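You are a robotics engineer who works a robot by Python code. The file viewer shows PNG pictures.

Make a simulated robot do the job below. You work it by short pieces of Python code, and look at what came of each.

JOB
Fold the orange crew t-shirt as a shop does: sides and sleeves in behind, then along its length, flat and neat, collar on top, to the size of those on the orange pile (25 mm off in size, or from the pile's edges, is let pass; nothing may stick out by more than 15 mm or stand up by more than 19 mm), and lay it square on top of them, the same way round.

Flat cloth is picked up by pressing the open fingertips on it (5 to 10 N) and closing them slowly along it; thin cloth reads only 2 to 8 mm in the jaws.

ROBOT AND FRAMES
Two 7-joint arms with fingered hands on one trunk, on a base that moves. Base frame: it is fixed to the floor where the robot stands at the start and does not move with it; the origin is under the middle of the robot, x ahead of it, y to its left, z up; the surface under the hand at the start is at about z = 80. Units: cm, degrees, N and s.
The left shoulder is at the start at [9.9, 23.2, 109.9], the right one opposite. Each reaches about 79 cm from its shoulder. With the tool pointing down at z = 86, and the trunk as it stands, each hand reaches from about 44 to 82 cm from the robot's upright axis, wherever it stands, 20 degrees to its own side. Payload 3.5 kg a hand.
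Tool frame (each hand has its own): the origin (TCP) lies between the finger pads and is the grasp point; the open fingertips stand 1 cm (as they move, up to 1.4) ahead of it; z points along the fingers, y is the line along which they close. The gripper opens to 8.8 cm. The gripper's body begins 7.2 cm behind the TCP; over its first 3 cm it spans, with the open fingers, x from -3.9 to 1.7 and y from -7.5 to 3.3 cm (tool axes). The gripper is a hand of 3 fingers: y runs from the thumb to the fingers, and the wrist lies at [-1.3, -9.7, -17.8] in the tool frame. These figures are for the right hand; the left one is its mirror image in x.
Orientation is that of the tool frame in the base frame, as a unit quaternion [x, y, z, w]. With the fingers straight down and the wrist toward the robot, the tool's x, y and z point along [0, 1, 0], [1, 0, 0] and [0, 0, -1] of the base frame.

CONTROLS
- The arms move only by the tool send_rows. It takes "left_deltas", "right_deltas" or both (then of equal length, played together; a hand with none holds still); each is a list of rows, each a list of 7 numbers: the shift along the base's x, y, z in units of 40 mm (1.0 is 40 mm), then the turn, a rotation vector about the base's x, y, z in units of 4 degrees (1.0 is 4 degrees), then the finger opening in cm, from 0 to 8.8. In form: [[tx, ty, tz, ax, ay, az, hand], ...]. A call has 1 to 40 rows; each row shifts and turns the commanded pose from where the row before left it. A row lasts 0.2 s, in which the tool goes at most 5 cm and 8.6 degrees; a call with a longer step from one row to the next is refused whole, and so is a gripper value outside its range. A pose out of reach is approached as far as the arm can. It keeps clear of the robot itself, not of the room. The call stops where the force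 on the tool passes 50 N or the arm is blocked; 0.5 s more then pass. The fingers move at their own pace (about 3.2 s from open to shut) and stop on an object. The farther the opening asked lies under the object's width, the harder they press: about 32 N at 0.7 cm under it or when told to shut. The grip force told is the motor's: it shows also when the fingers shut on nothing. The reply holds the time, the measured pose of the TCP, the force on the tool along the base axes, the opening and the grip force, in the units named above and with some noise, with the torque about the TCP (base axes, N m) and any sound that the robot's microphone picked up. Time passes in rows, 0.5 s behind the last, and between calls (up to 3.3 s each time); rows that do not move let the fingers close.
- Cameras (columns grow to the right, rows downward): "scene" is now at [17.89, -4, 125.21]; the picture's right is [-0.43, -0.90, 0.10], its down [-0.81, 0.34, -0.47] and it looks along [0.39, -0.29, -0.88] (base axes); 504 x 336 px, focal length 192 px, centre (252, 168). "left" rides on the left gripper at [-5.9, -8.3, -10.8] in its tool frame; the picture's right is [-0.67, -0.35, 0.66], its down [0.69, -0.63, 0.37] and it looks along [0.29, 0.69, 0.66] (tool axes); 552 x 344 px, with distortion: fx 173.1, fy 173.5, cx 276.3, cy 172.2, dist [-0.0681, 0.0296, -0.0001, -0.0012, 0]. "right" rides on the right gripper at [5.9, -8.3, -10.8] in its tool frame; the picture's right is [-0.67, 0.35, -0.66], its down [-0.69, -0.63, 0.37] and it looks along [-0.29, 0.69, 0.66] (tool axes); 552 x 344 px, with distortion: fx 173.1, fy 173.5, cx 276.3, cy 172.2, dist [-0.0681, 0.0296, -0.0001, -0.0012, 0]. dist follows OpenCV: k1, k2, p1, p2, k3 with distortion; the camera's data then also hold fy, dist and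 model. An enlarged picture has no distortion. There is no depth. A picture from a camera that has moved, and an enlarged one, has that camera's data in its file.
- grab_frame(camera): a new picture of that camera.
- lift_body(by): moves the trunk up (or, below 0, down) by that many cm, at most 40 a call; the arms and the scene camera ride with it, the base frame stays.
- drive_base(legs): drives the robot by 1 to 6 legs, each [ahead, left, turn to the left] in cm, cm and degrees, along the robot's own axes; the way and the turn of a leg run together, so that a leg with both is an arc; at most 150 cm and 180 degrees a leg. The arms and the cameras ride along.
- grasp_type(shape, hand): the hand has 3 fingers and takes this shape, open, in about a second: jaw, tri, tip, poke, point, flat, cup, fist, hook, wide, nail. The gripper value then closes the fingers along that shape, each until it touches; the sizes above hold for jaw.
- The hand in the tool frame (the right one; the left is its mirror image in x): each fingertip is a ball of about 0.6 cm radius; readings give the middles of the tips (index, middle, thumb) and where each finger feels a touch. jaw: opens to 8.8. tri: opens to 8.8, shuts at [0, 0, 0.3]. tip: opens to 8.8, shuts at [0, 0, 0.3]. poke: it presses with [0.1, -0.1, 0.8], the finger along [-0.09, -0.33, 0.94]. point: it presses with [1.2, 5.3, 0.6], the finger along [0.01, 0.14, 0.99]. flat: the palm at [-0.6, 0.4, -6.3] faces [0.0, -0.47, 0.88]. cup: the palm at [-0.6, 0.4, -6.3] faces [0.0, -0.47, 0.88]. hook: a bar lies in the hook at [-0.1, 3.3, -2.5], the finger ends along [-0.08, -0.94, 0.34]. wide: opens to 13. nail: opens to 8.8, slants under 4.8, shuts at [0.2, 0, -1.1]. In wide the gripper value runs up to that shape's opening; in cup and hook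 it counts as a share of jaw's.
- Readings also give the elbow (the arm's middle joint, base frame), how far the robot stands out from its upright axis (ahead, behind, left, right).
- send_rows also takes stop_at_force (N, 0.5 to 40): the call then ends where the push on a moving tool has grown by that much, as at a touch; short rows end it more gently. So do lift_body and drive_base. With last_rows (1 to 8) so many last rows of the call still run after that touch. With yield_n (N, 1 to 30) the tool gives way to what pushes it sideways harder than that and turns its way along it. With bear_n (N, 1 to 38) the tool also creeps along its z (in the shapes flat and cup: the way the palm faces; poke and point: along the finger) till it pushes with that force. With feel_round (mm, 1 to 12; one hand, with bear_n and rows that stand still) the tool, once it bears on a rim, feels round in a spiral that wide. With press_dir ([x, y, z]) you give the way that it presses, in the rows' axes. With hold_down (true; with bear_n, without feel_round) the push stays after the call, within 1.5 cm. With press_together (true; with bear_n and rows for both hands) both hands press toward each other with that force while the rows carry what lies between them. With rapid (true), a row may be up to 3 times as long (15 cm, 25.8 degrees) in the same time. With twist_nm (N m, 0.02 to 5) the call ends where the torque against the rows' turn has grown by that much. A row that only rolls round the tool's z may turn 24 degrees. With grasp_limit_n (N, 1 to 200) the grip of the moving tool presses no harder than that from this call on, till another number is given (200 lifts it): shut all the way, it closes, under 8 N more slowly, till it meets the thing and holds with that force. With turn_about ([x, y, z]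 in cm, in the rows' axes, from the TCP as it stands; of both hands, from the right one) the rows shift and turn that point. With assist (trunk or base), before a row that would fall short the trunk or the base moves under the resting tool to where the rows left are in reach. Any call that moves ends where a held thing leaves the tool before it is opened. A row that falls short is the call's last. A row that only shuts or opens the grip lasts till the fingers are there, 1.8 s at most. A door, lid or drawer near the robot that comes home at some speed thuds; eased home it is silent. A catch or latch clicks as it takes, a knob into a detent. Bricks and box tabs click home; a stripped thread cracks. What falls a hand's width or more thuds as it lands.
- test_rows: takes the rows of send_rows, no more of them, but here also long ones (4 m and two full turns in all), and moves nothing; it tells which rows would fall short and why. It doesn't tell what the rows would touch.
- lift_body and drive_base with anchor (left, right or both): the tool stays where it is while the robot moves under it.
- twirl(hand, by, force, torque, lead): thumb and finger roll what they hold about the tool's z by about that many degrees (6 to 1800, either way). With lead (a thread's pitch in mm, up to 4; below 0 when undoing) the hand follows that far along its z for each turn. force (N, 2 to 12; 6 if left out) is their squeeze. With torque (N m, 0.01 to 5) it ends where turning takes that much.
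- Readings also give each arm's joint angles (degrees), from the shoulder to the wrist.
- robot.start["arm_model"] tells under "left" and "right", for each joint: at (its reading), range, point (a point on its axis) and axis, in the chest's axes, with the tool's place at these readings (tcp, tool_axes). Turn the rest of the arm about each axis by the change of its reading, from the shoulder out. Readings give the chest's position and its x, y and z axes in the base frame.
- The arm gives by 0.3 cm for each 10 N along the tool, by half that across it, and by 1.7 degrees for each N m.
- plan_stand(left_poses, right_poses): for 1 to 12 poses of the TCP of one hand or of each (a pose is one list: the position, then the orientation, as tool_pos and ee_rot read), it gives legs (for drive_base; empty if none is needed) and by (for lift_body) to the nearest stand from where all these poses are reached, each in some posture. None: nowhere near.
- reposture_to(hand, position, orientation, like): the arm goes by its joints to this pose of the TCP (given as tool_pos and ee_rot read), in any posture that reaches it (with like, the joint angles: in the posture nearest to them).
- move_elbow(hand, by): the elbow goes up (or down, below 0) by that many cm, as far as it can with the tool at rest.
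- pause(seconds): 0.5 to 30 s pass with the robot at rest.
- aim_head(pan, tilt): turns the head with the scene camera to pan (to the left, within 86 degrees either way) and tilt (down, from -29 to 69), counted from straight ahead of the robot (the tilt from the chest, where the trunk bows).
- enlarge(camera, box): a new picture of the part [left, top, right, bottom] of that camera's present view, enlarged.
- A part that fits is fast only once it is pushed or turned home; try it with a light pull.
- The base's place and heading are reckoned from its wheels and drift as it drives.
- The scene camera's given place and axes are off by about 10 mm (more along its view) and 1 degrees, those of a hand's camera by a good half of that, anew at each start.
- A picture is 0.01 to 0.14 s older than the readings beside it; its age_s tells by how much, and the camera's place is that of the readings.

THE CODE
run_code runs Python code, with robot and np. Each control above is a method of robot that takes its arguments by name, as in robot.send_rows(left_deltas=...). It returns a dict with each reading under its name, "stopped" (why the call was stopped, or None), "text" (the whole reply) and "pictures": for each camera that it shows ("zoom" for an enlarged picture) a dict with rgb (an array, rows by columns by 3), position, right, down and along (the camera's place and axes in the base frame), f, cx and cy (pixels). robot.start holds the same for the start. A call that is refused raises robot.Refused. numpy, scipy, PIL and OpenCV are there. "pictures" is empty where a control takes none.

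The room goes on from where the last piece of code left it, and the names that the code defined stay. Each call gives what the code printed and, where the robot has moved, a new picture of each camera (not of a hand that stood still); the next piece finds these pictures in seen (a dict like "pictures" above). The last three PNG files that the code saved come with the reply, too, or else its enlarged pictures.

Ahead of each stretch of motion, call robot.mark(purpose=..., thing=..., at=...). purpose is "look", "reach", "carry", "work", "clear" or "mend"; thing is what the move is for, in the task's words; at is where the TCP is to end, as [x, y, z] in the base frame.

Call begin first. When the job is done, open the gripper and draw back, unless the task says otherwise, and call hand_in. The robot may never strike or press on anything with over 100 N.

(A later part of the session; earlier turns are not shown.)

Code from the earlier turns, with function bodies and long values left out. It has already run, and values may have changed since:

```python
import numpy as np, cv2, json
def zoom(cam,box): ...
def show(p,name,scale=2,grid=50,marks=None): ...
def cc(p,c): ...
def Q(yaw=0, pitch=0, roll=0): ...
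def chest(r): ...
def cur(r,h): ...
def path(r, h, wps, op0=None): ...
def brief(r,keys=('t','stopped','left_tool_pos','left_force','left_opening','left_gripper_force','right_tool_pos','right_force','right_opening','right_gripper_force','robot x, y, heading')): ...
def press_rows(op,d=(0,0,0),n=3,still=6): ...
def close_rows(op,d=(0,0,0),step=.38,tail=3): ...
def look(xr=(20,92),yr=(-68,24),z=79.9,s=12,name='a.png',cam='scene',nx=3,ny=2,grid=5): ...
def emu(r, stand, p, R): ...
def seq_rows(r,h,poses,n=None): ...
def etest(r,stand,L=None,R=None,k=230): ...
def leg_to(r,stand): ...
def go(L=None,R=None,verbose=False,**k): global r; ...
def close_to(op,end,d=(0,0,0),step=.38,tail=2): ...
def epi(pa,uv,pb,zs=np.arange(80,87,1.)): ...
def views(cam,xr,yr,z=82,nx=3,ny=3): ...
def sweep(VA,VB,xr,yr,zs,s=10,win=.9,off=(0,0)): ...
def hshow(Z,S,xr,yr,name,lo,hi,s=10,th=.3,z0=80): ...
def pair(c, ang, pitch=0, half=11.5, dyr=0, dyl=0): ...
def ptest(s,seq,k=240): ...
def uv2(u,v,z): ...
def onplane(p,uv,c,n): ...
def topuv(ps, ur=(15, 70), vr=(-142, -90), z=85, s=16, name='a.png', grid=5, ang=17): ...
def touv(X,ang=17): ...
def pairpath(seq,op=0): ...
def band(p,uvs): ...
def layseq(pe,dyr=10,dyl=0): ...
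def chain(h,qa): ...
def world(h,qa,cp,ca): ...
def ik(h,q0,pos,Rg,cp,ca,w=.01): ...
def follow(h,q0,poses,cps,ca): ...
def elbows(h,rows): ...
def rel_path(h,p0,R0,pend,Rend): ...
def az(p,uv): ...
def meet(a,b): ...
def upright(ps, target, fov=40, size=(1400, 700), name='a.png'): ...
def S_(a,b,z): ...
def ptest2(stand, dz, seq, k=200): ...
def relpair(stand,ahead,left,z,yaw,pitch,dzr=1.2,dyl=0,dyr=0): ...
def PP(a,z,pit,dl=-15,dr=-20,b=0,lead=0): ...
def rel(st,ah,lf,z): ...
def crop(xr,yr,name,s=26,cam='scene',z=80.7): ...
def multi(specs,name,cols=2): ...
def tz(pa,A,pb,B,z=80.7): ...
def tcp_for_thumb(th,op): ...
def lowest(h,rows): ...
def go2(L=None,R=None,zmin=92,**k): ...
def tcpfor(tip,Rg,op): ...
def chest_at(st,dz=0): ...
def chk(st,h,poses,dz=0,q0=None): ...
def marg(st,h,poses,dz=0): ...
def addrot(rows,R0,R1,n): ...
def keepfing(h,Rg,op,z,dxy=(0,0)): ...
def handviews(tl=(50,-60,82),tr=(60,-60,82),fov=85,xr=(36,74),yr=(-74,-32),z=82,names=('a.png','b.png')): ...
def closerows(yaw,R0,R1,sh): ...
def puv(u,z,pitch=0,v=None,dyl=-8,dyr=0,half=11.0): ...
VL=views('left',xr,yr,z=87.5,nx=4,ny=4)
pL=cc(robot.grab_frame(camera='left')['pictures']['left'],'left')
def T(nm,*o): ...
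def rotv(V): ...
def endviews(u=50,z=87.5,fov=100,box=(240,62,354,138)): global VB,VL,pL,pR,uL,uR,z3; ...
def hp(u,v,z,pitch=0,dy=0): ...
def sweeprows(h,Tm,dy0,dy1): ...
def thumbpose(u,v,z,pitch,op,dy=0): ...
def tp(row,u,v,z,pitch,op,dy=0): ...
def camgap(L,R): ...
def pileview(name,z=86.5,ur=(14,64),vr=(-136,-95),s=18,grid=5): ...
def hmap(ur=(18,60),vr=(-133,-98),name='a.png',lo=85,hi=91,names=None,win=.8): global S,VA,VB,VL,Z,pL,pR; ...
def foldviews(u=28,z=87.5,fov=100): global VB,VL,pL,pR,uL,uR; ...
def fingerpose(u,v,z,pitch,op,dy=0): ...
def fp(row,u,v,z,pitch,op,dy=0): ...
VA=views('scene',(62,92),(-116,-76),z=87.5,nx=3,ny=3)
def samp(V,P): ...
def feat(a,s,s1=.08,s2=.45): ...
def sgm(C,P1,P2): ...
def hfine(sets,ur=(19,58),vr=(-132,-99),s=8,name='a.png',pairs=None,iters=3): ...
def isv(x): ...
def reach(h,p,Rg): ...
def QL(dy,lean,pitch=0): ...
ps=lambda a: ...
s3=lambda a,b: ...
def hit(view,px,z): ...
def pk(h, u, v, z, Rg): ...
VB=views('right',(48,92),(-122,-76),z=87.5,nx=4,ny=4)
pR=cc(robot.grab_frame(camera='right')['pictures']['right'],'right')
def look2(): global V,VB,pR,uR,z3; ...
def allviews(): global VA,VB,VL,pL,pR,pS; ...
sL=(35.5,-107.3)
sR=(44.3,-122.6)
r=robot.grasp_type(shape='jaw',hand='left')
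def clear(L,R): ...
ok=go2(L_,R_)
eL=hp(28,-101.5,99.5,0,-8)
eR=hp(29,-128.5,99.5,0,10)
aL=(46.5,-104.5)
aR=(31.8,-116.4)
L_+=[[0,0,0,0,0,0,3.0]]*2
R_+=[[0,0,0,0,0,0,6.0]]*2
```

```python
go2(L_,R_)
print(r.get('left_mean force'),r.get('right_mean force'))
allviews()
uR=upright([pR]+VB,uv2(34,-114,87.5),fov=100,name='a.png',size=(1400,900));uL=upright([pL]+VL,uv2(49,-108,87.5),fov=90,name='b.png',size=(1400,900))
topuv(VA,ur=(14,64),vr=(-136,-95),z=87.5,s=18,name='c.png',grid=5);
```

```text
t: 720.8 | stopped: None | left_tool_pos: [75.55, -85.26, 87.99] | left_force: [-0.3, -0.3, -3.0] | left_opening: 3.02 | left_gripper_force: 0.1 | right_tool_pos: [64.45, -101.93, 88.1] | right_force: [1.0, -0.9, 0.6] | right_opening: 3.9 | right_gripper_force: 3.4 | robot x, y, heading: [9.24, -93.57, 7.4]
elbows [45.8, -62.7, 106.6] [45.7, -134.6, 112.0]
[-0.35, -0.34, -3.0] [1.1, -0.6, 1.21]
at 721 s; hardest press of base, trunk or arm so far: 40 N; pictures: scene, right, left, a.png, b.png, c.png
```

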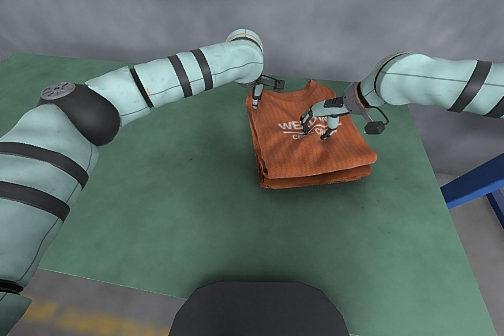

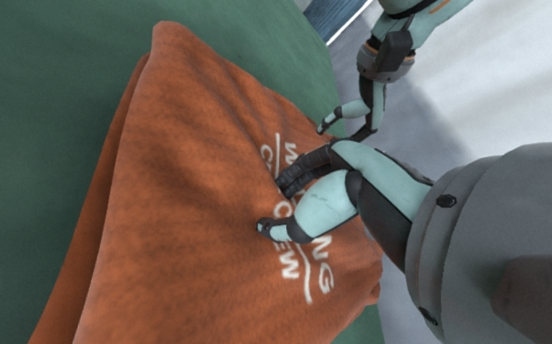

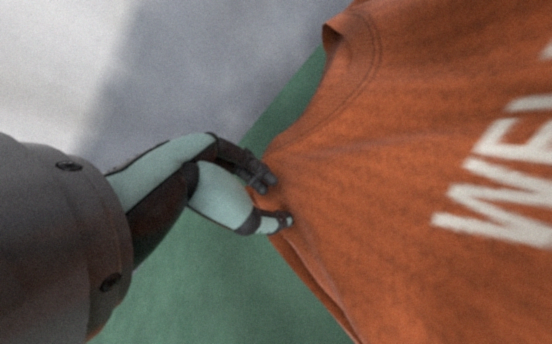

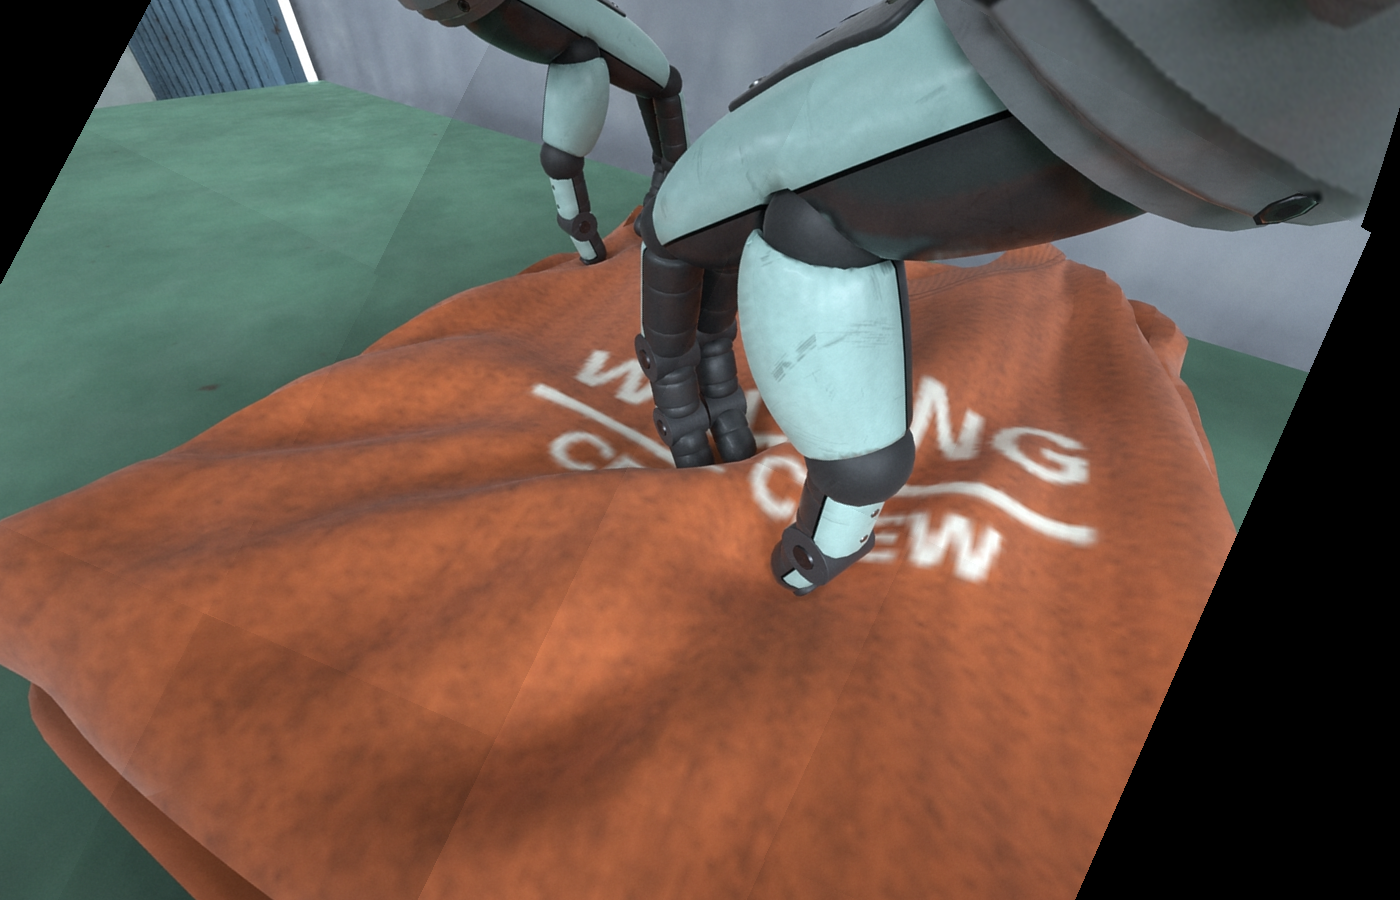

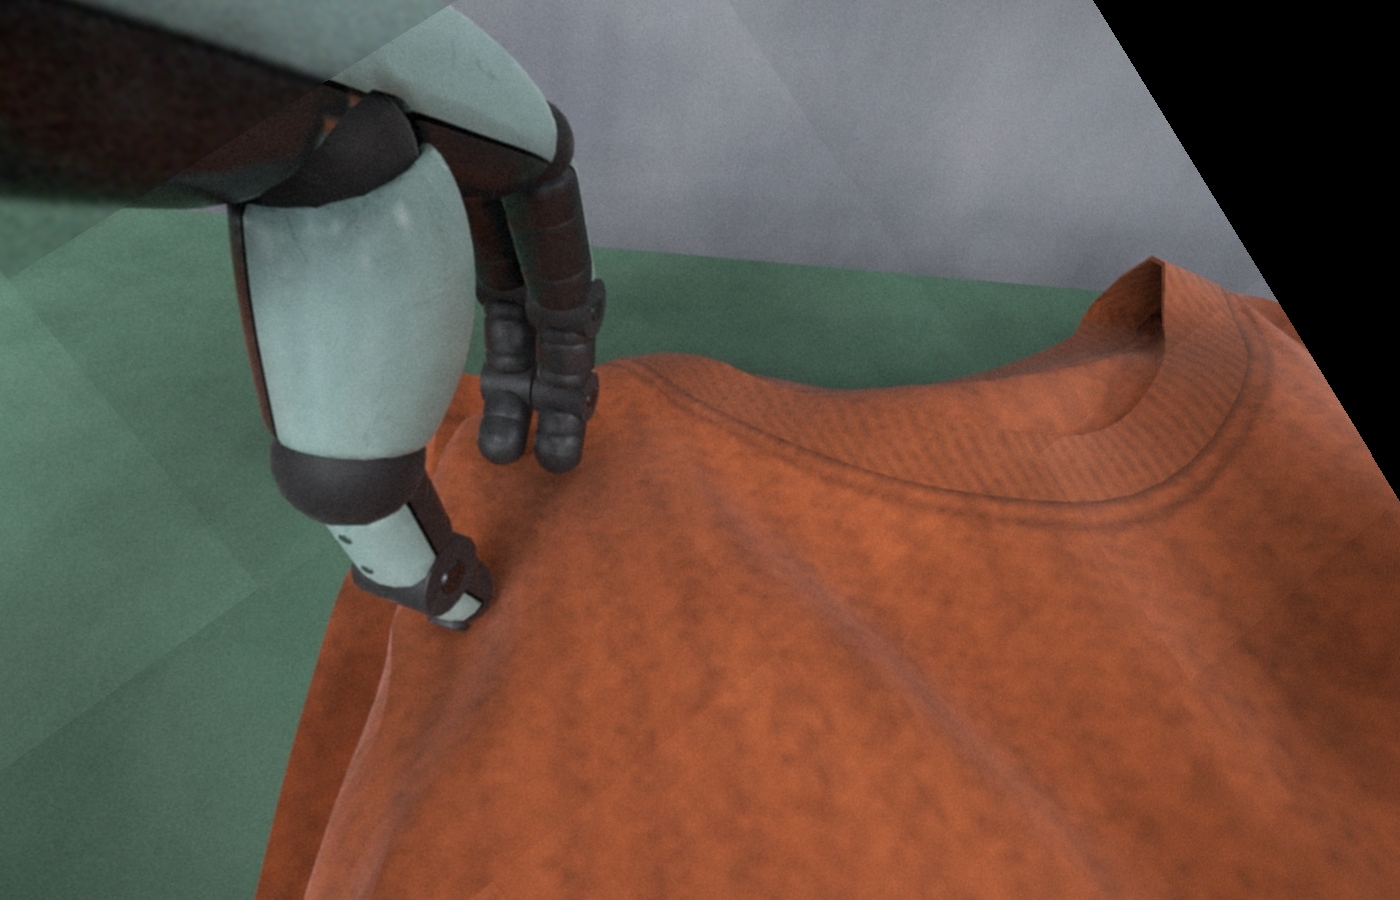

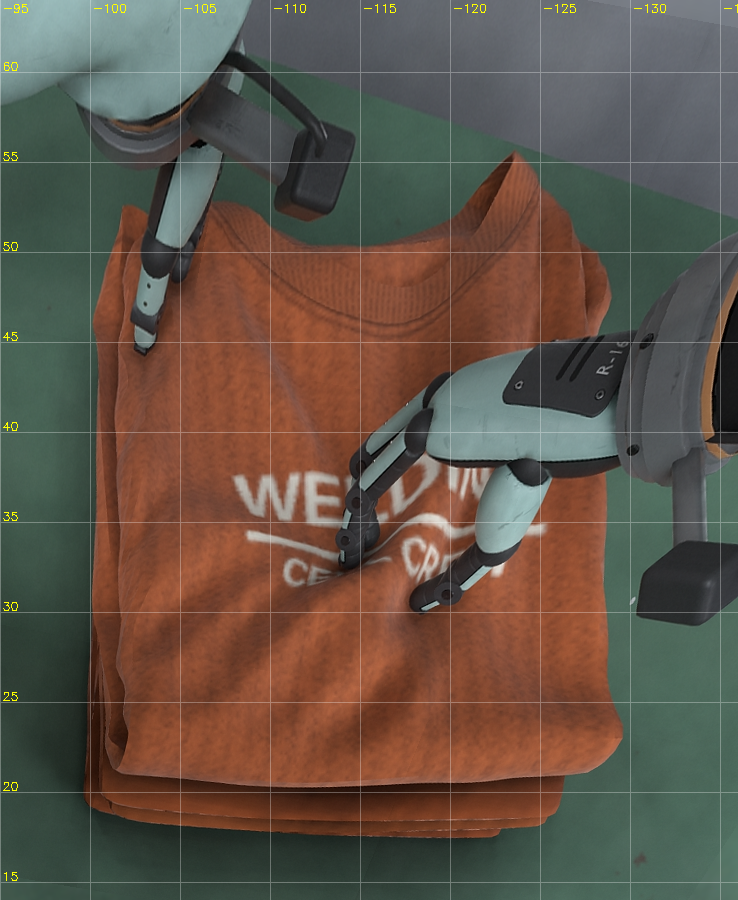

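```python
r=robot.pause(seconds=0.5);print(r['text'])
z3=cc(zoom('scene',(255,95,385,182)),'scene');show(z3,'c.png',3,grid=50)
VB=views('right',(48,92),(-122,-76),z=87.5,nx=4,ny=4);pR=cc(robot.grab_frame(camera='right')['pictures']['right'],'right')
uR=upright([pR]+VB,uv2(32,-115,87.5),fov=80,name='a.png',size=(1400,900))
```

```text
t: 721.6
left_tool_pos: [75.55, -85.26, 87.99]
left_ee_rot: [0.723, 0.691, 0.001, -0.003]
left_force: [-0.4, -0.3, -3.0]
left_mean force: [-0.32, -0.26, -3.0]
left_moment: [-0.03, -0.58, -0.08]
left_opening: 3.02
left_gripper_force: 0.1
left_shape: jaw
left_fingertips: [[-0.54, 2.11, 0.32], [0.89, 2.15, 0.29], [0.01, -2.21, 0.26]]
left_joint angles: [94.2, 29.5, -70.2, 70.4, 77.1, -79.3, 78.7]
left_elbow: [45.8, -62.7, 106.6]
right_tool_pos: [64.45, -101.92, 88.11]
right_ee_rot: [0.181, 0.983, 0.001, 0.001]
right_force: [1.3, -0.5, 0.9]
right_mean force: [1.23, -0.59, 1.09]
right_moment: [0.31, 0.01, 0.16]
right_opening: 3.18
right_gripper_force: 0.8
right_shape: jaw
right_fingertips: [[0.55, 2.2, 0.33], [-0.88, 1.93, 0.28], [-0.04, -2.27, 0.36]]
right_joint angles: [90.6, 72.1, -80.6, 106.8, 112.6, -48.1, 1.2]
right_elbow: [45.7, -134.6, 112.0]
trunk travel left (down, up): [-16.5, 28.9]
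robot x, y, heading: [9.24, -93.57, 7.4]
stands out: [72.0, 26.0, 32.0, 52.0]
chest position: [13.59, -93.2, 108.32]
chest axes: [[0.9666, 0.1241, -0.2242], [-0.1271, 0.9919, 0.0008], [0.2225, 0.0277, 0.9745]]
head pan, tilt: [0.0, 45.0]
hardest press of base, trunk or arm so far: 40 N
stops so far: 3
at 722 s; hardest press of base, trunk or arm so far: 40 N; pictures: scene, c.png, a.png
```

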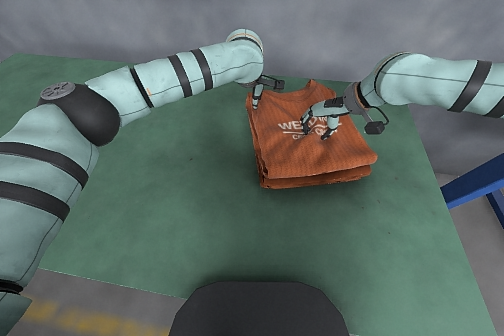

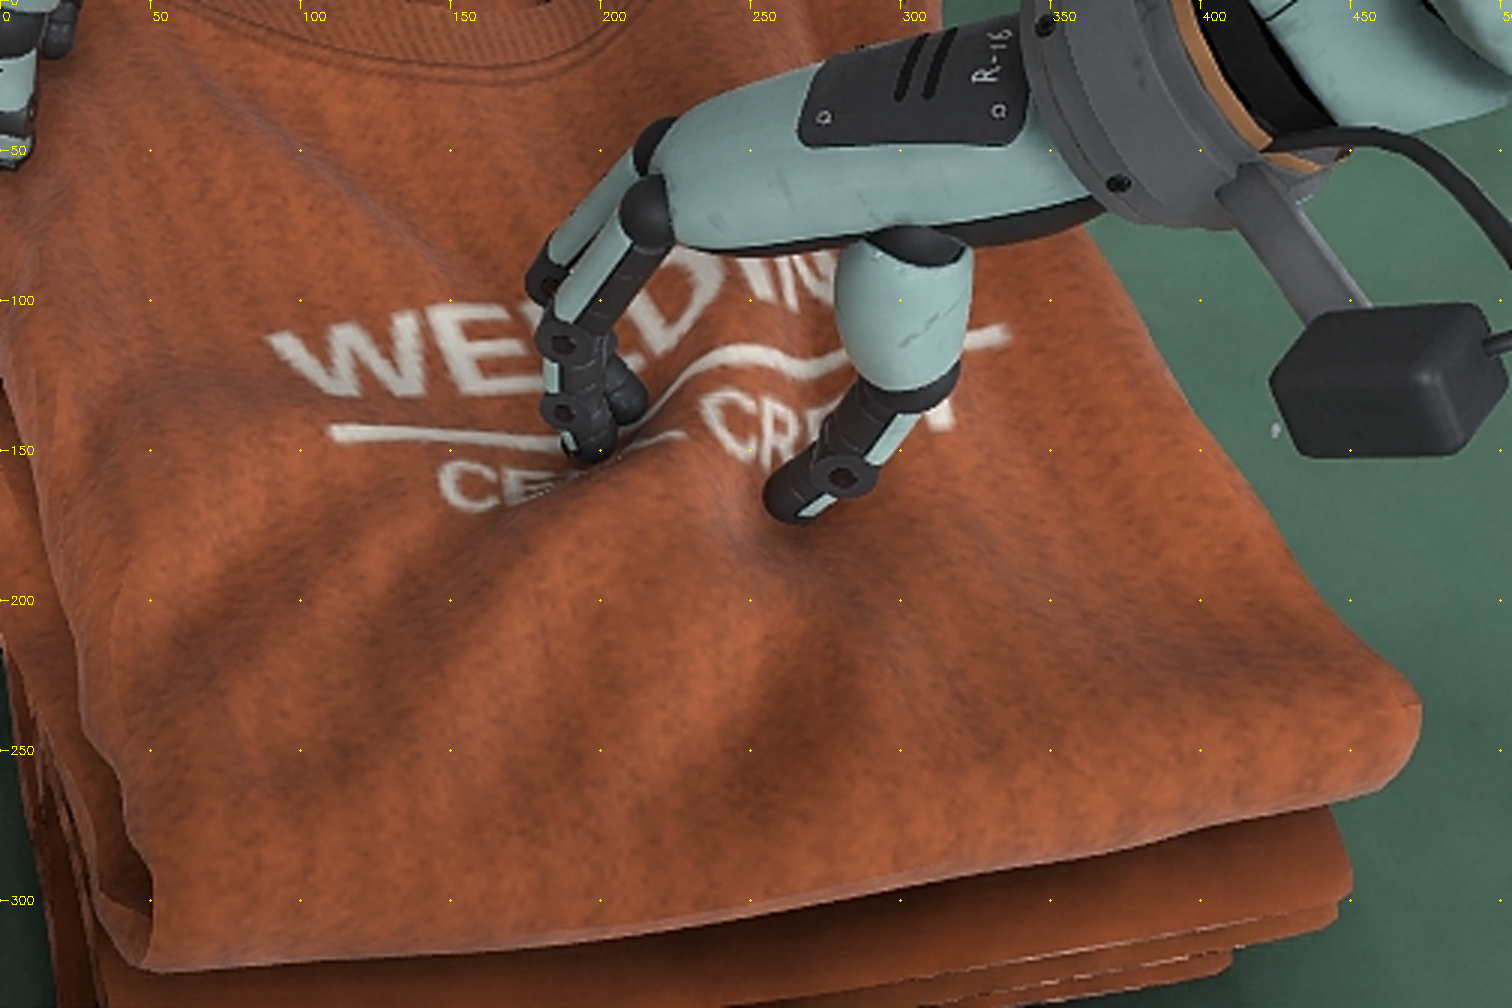

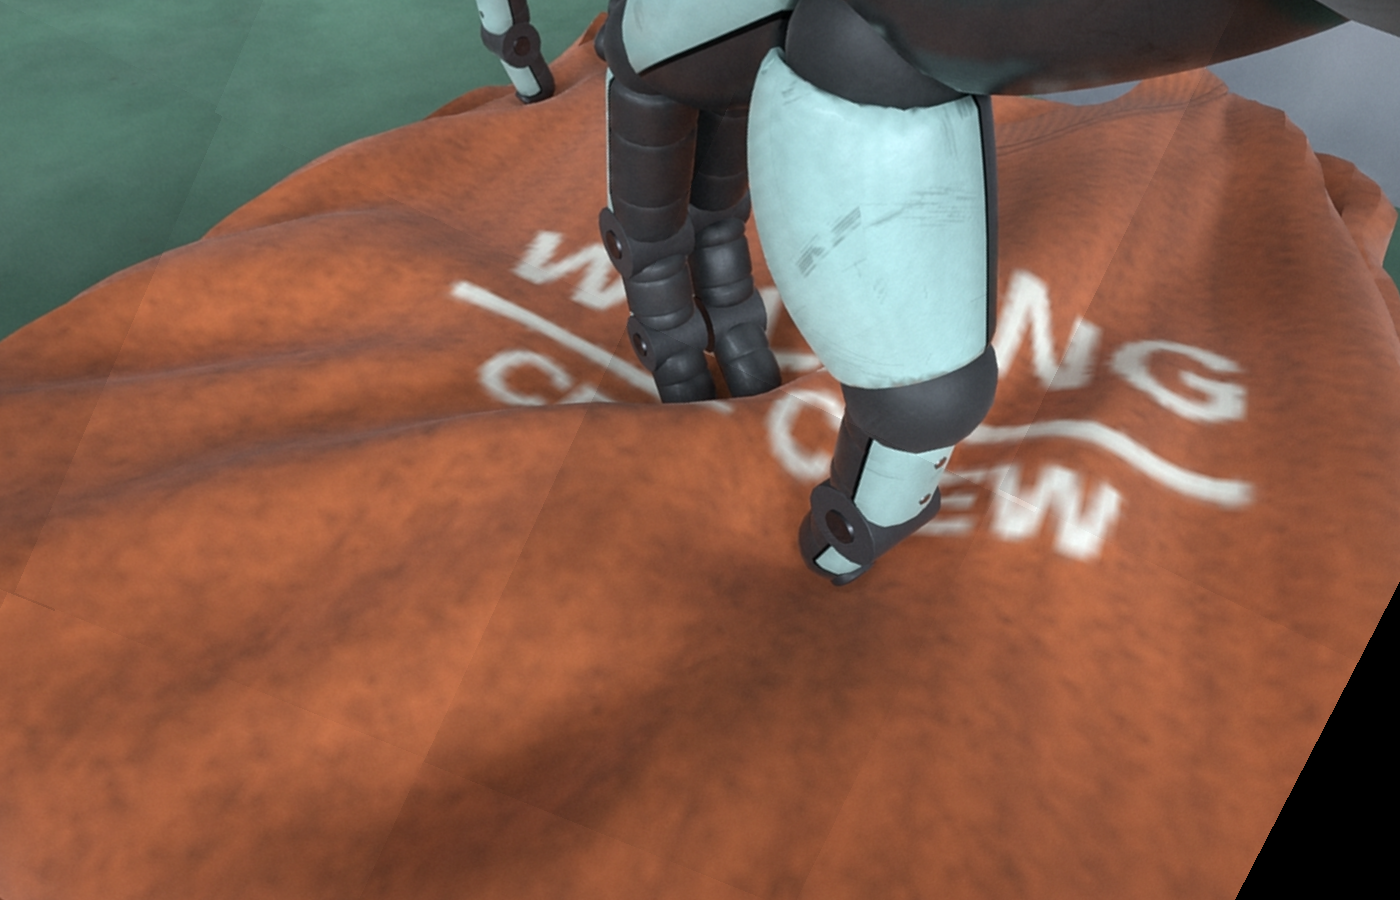

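```python
print([round(w[6],1) for w in R_])
robot.mark(purpose="mend",thing="orange crew t-shirt (spreading a gathered ridge)",at=[float(x) for x in r['right_tool_pos']])
r=robot.send_rows(right_deltas=[[0,0,0,0,0,0,7.0]]);brief(r);print(r['right_fingertips'])
z3=cc(zoom('scene',(255,95,385,182)),'scene');show(z3,'c.png',3,grid=50)
VB=views('right',(48,92),(-122,-76),z=87.5,nx=4,ny=4);pR=cc(robot.grab_frame(camera='right')['pictures']['right'],'right')
uR=upright([pR]+VB,uv2(32,-115,87.5),fov=80,name='a.png',size=(1400,900))
```

```text
[3.0, 3.0, 3.0, 3.0, 3.0, 3.0, 3.0, 3.0, 2.9, 2.8, 2.8, 2.7, 2.6, 2.6, 2.6, 2.6, 2.6, 2.6, 3.1, 3.6, 4.1, 4.5, 5.0, 5.5, 6.0, 6.0, 6.0]
t: 722.9 | stopped: None | left_tool_pos: [75.58, -85.24, 88.03] | left_force: [-0.6, -0.2, -2.4] | left_opening: 3.02 | left_gripper_force: 0.0 | right_tool_pos: [64.45, -101.92, 88.1] | right_force: [1.1, -0.5, 0.9] | right_opening: 6.98 | right_gripper_force: 0.0 | robot x, y, heading: [9.24, -93.57, 7.4]
[[0.48, 4.14, 0.28], [-0.87, 4.13, 0.29], [-0.04, -4.58, 0.08]]
at 724 s; hardest press of base, trunk or arm so far: 40 N; pictures: scene, right, c.png, a.png
```

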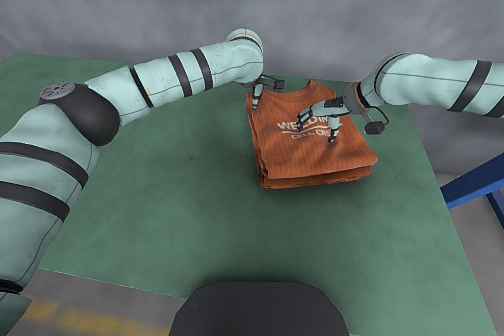

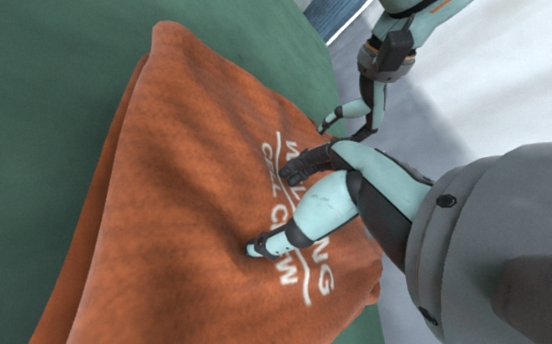

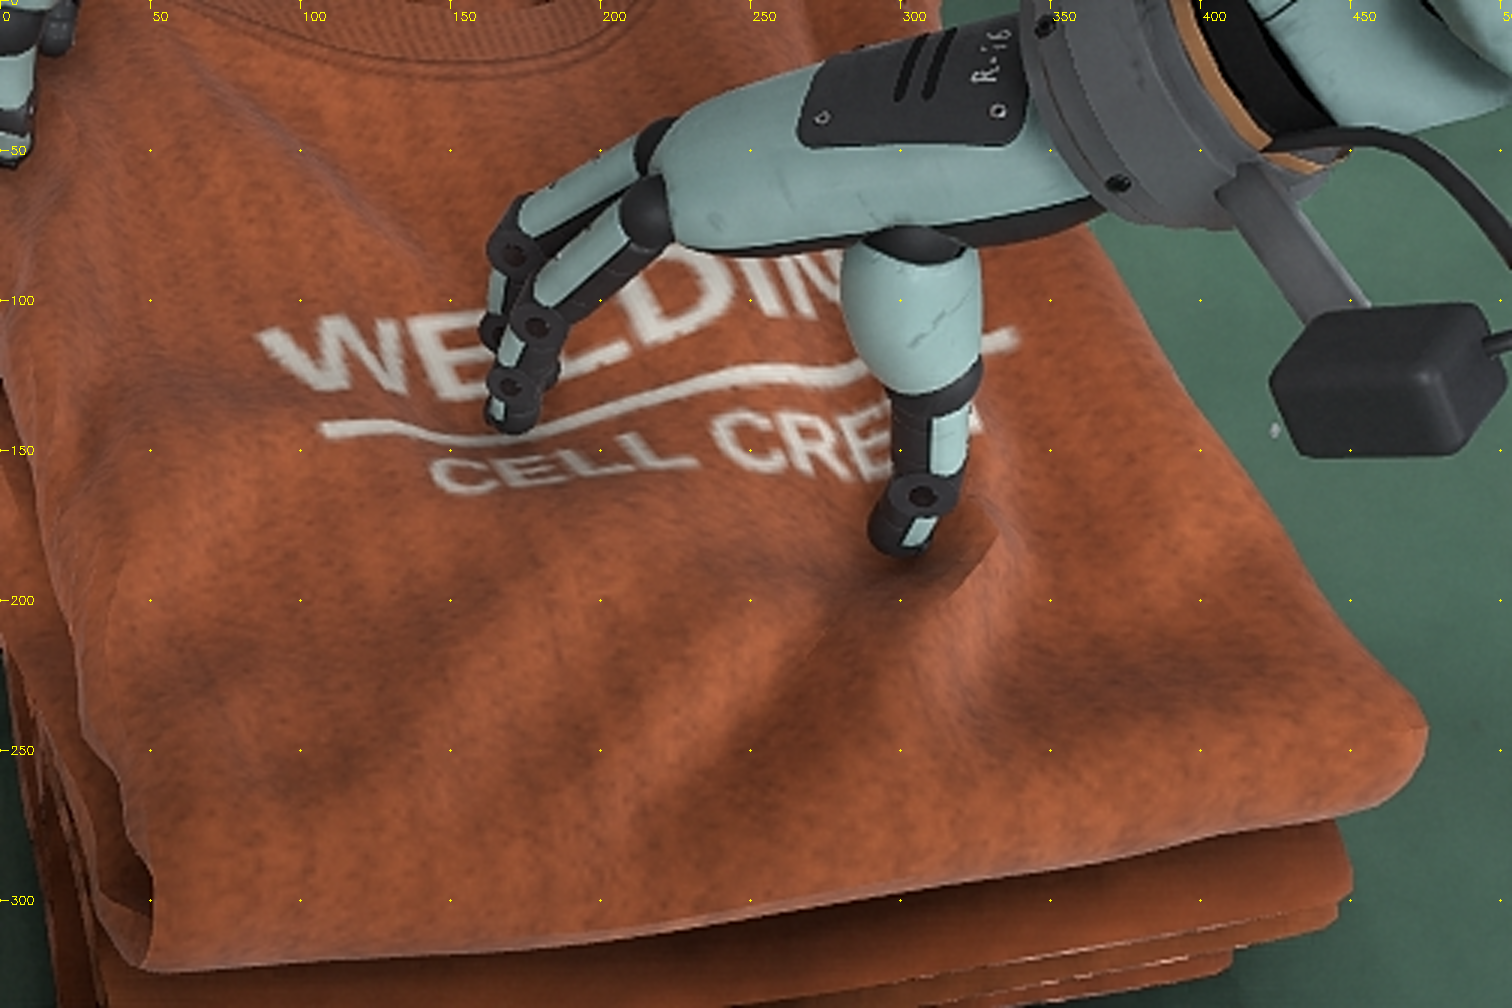

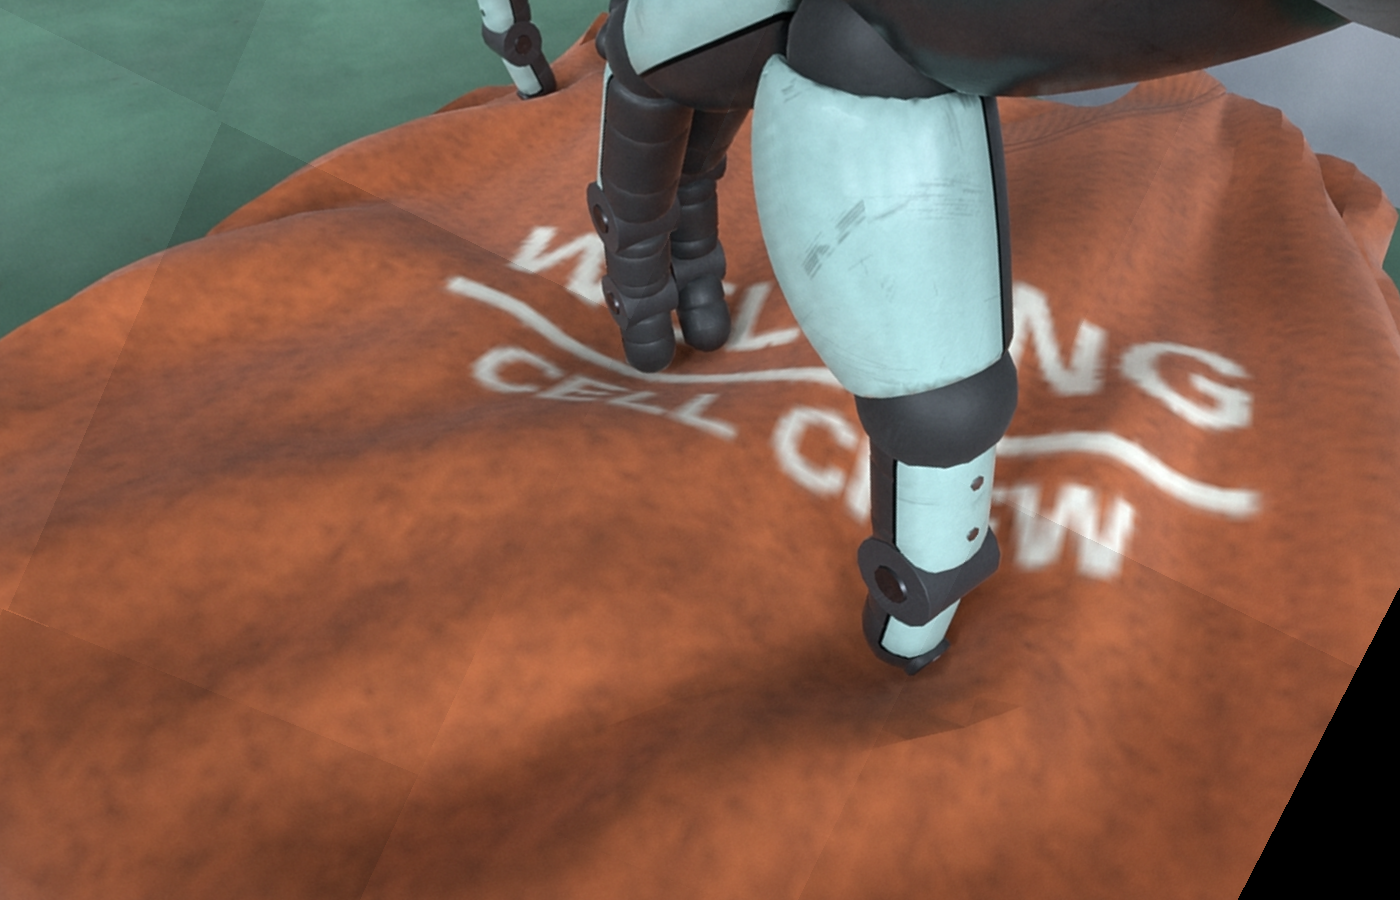

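```python
eL=hp(28,-101.5,99.5,0,-8);eR=hp(29,-128.5,99.5,0,10)
robot.mark(purpose="clear",thing="orange crew t-shirt",at=[float(x) for x in eR[0]])
pl0,Rl0=cur(r,'left');pr0,Rr0=cur(r,'right')
L_=path(r,'left',[(4,pl0+np.array(uv2(0,.2,3)),Rl0,3.0),(6,pl0+np.array(uv2(-2.5,.8,6.5)),Q(17-17,0),8.8),(14,*eL,8.8)],3.0)
R_=path(r,'right',[(4,pr0+np.array(uv2(0,-.2,3)),Rr0,7.0),(6,pr0+np.array(uv2(-.5,-3,6)),Q(17+44,0),8.8),(14,*eR,8.8)],7.0)
clear(L_,R_)
go2(L_,R_)
allviews()
Zf,Sf=hfine([[pL]+VL,[pR]+VB],name='a.png')
topuv([pL]+VL,ur=(16,60),vr=(-133,-98),z=88,s=20,name='b.png');topuv([pR]+VB,ur=(16,60),vr=(-133,-98),z=88,s=20,name='c.png');
```

```text
gap [10.2 10.3 10.4 10.5 11.3 12.9 14.2 15.8 17.8 18.8 18.7 18.7 18.5 18. ]
t: 726.9 | stopped: None | left_tool_pos: [56.47, -88.79, 99.49] | left_force: [0.5, 0.0, -1.7] | left_opening: 8.7 | left_gripper_force: 0.0 | right_tool_pos: [65.31, -114.44, 99.51] | right_force: [0.8, 0.2, -1.0] | right_opening: 7.9 | right_gripper_force: 0.1 | robot x, y, heading: [9.24, -93.57, 7.4]
elbows [43.7, -60.3, 119.2] [36.8, -140.5, 118.5]
pct 5,25,50,75,95,99.5 [-0.09  2.07  2.55  2.96  3.38  3.59]
at 730 s; hardest press of base, trunk or arm so far: 40 N; pictures: scene, right, left, a.png, b.png, c.png
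```

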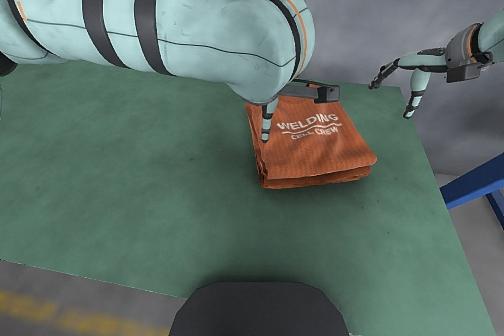

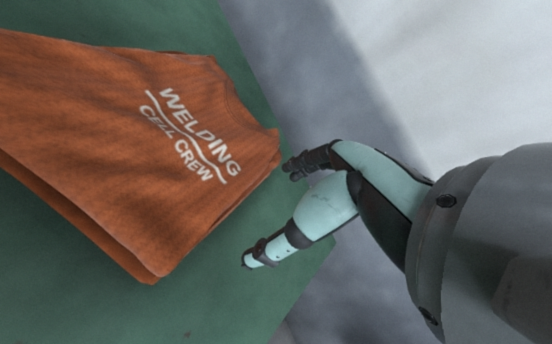

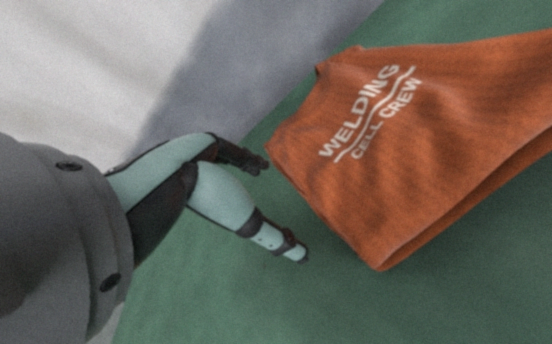

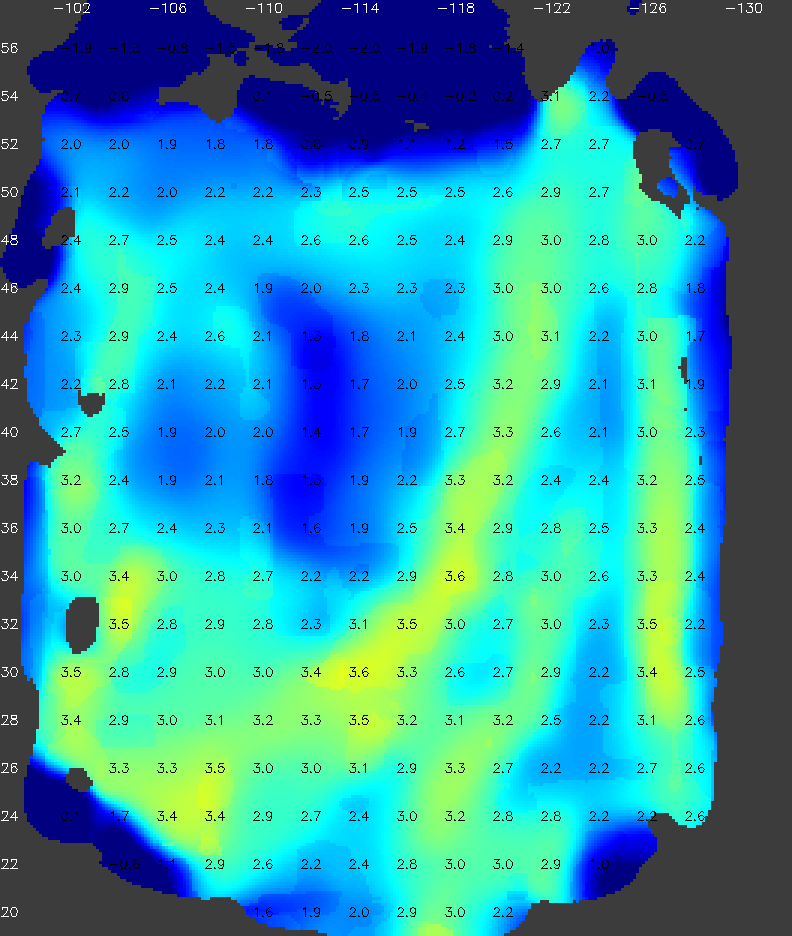

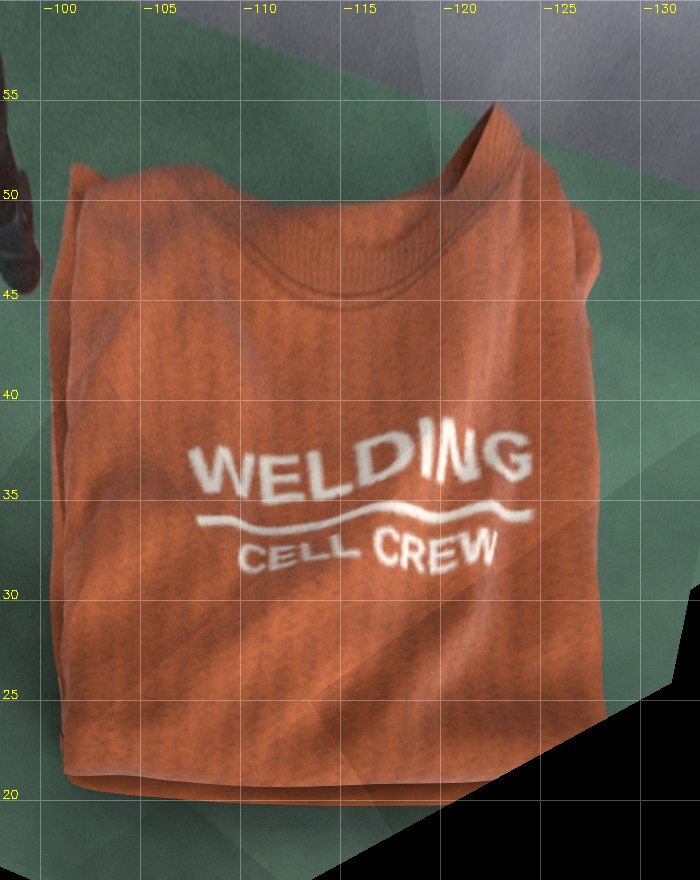

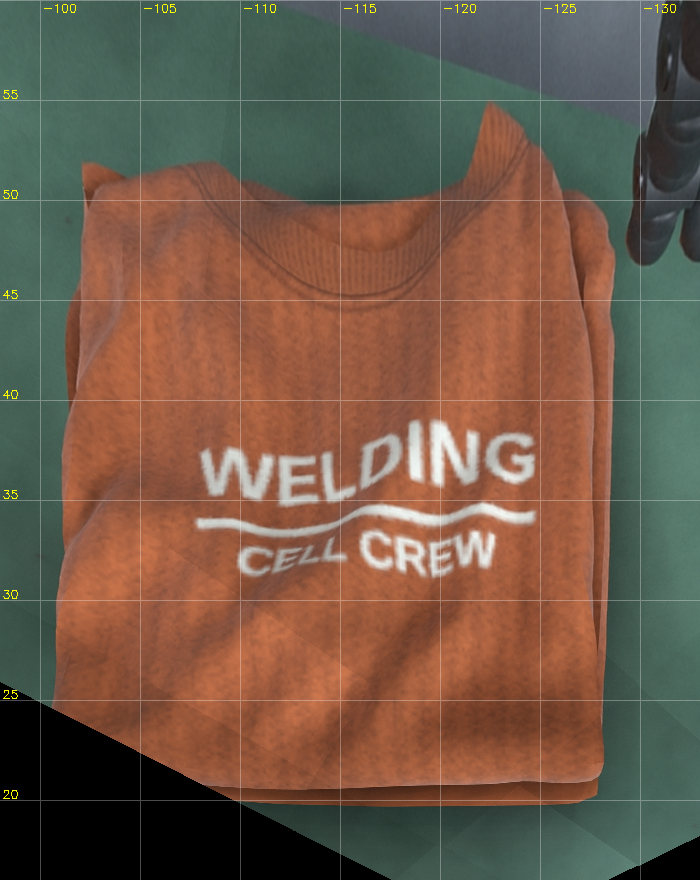

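```python
Zn_,Sn_=hfine([VA,[pL]+VL,[pR]+VB],ur=(19,34),name='a.png')
uR=upright([pR]+VB,uv2(49,-123,87.5),fov=32,name='b.png',size=(1400,900))
uL=upright([pL]+VL,uv2(49,-120,87.5),fov=36,name='c.png',size=(1400,900))
```

```text
pct 5,25,50,75,95,99.5 [-0.58  1.07  2.78  3.45  4.65  4.84]
at 730 s; hardest press of base, trunk or arm so far: 40 N; pictures: a.png, b.png, c.png
```

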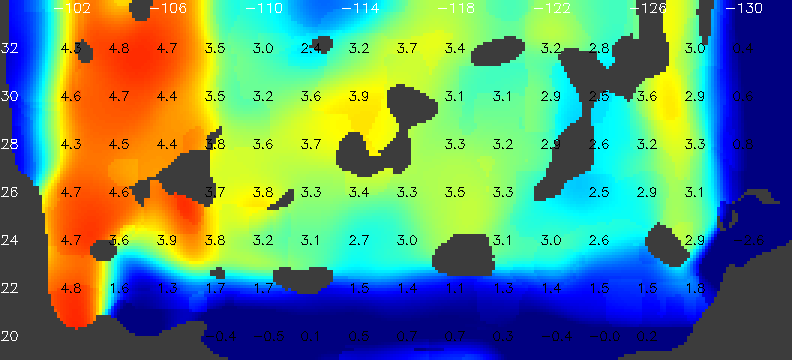

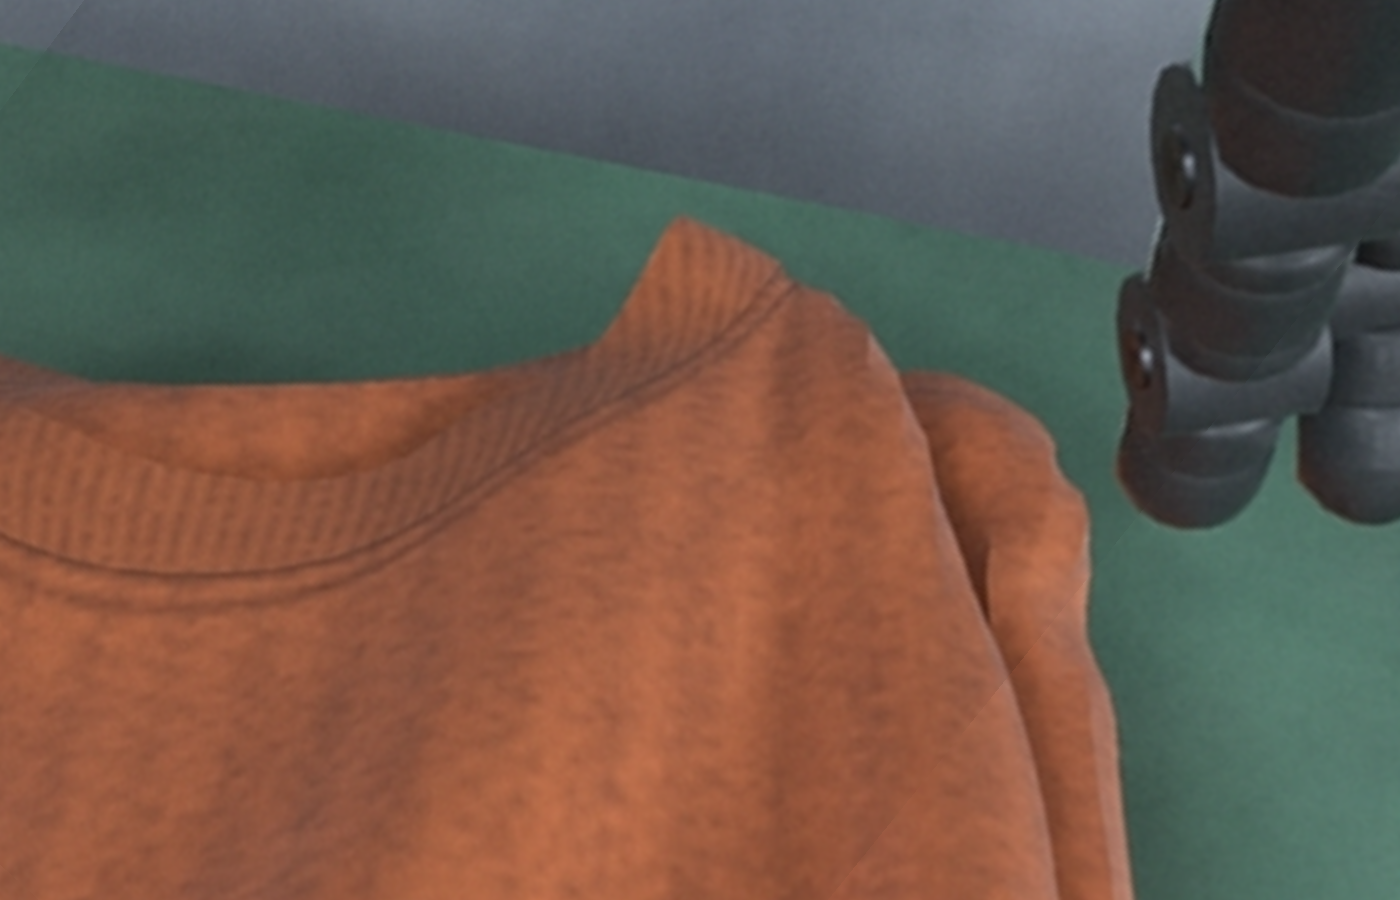

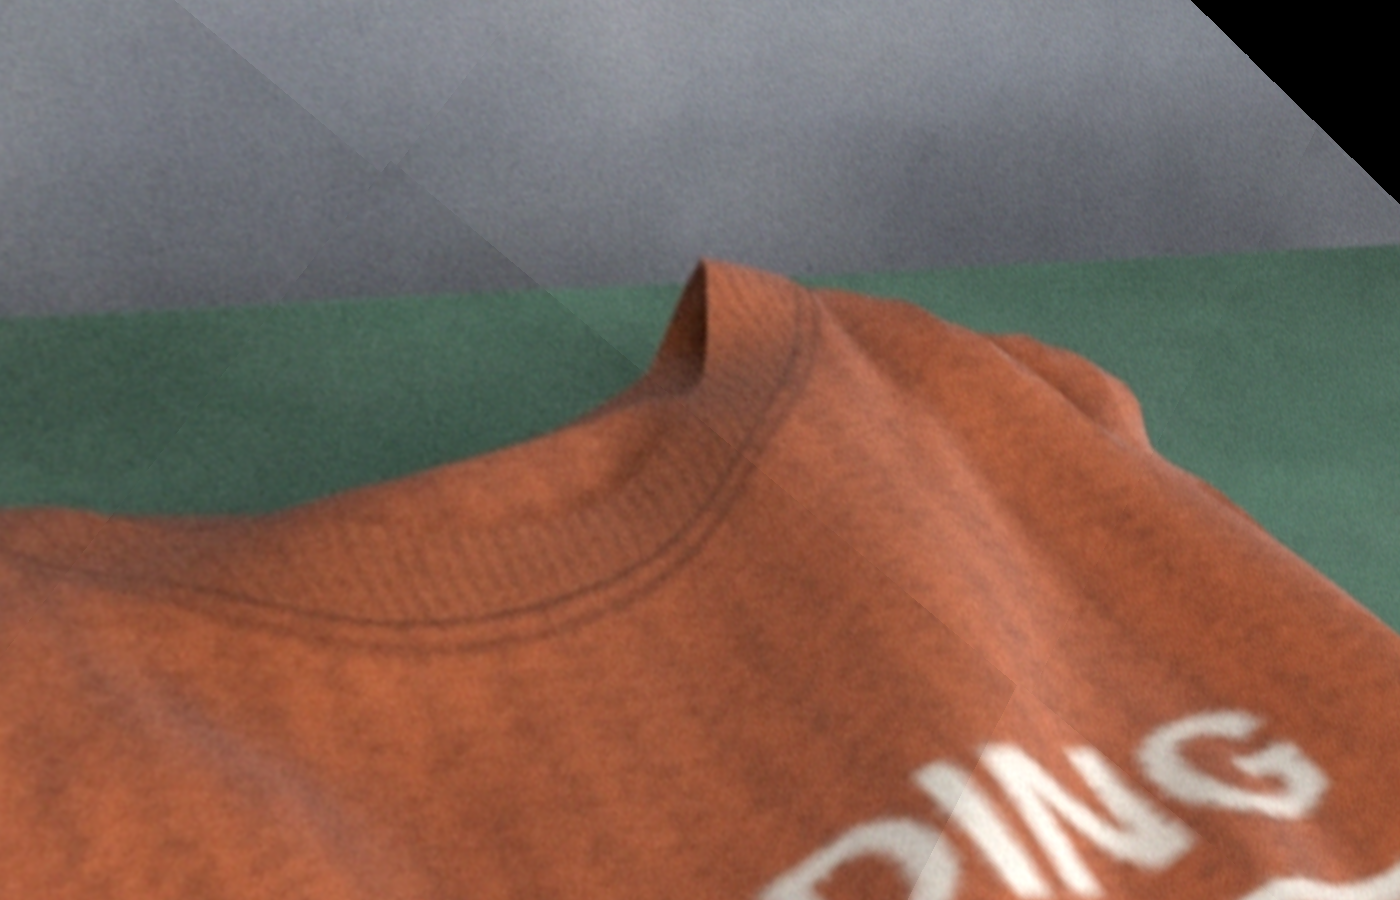

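```python
T('hood apex',(uL,(705,258)),(uR,(683,216)))
T('rib base',(uL,(812,292)),(uR,(790,278)))
T('shoulder',(uL,(905,301)),(uR,(868,332)))
T('hem corner',(uL,(1075,352)),(uR,(1045,430)))
T('hem corner2',(uL,(1130,388)),(uR,(1083,497)))
Zn_,Sn_=hfine([VA,[pR]+VB],ur=(19,34),name='a.png')
z3=cc(zoom('scene',(250,130,385,200)),'scene');show(z3,'b.png',3,grid=50)
u5=upright([pR]+VB,uv2(25,-106,87.5),fov=50,name='c.png',size=(1400,900))
```

```text
hood apex [  54.3 -122.5   88.4] [0.02, 0.02]
rib base [  53.  -124.4   87.9] [0.11, 0.11]
shoulder [  51.3 -125.6   88.2] [0.01, 0.01]
hem corner [  49.2 -128.3   87.7] [0.19, 0.19]
hem corner2 [  47.9 -128.8   87.4] [0.18, 0.18]
pct 5,25,50,75,95,99.5 [0.66 2.81 3.26 3.59 3.92 4.1 ]
at 732 s; hardest press of base, trunk or arm so far: 40 N; pictures: a.png, b.png, c.png
```

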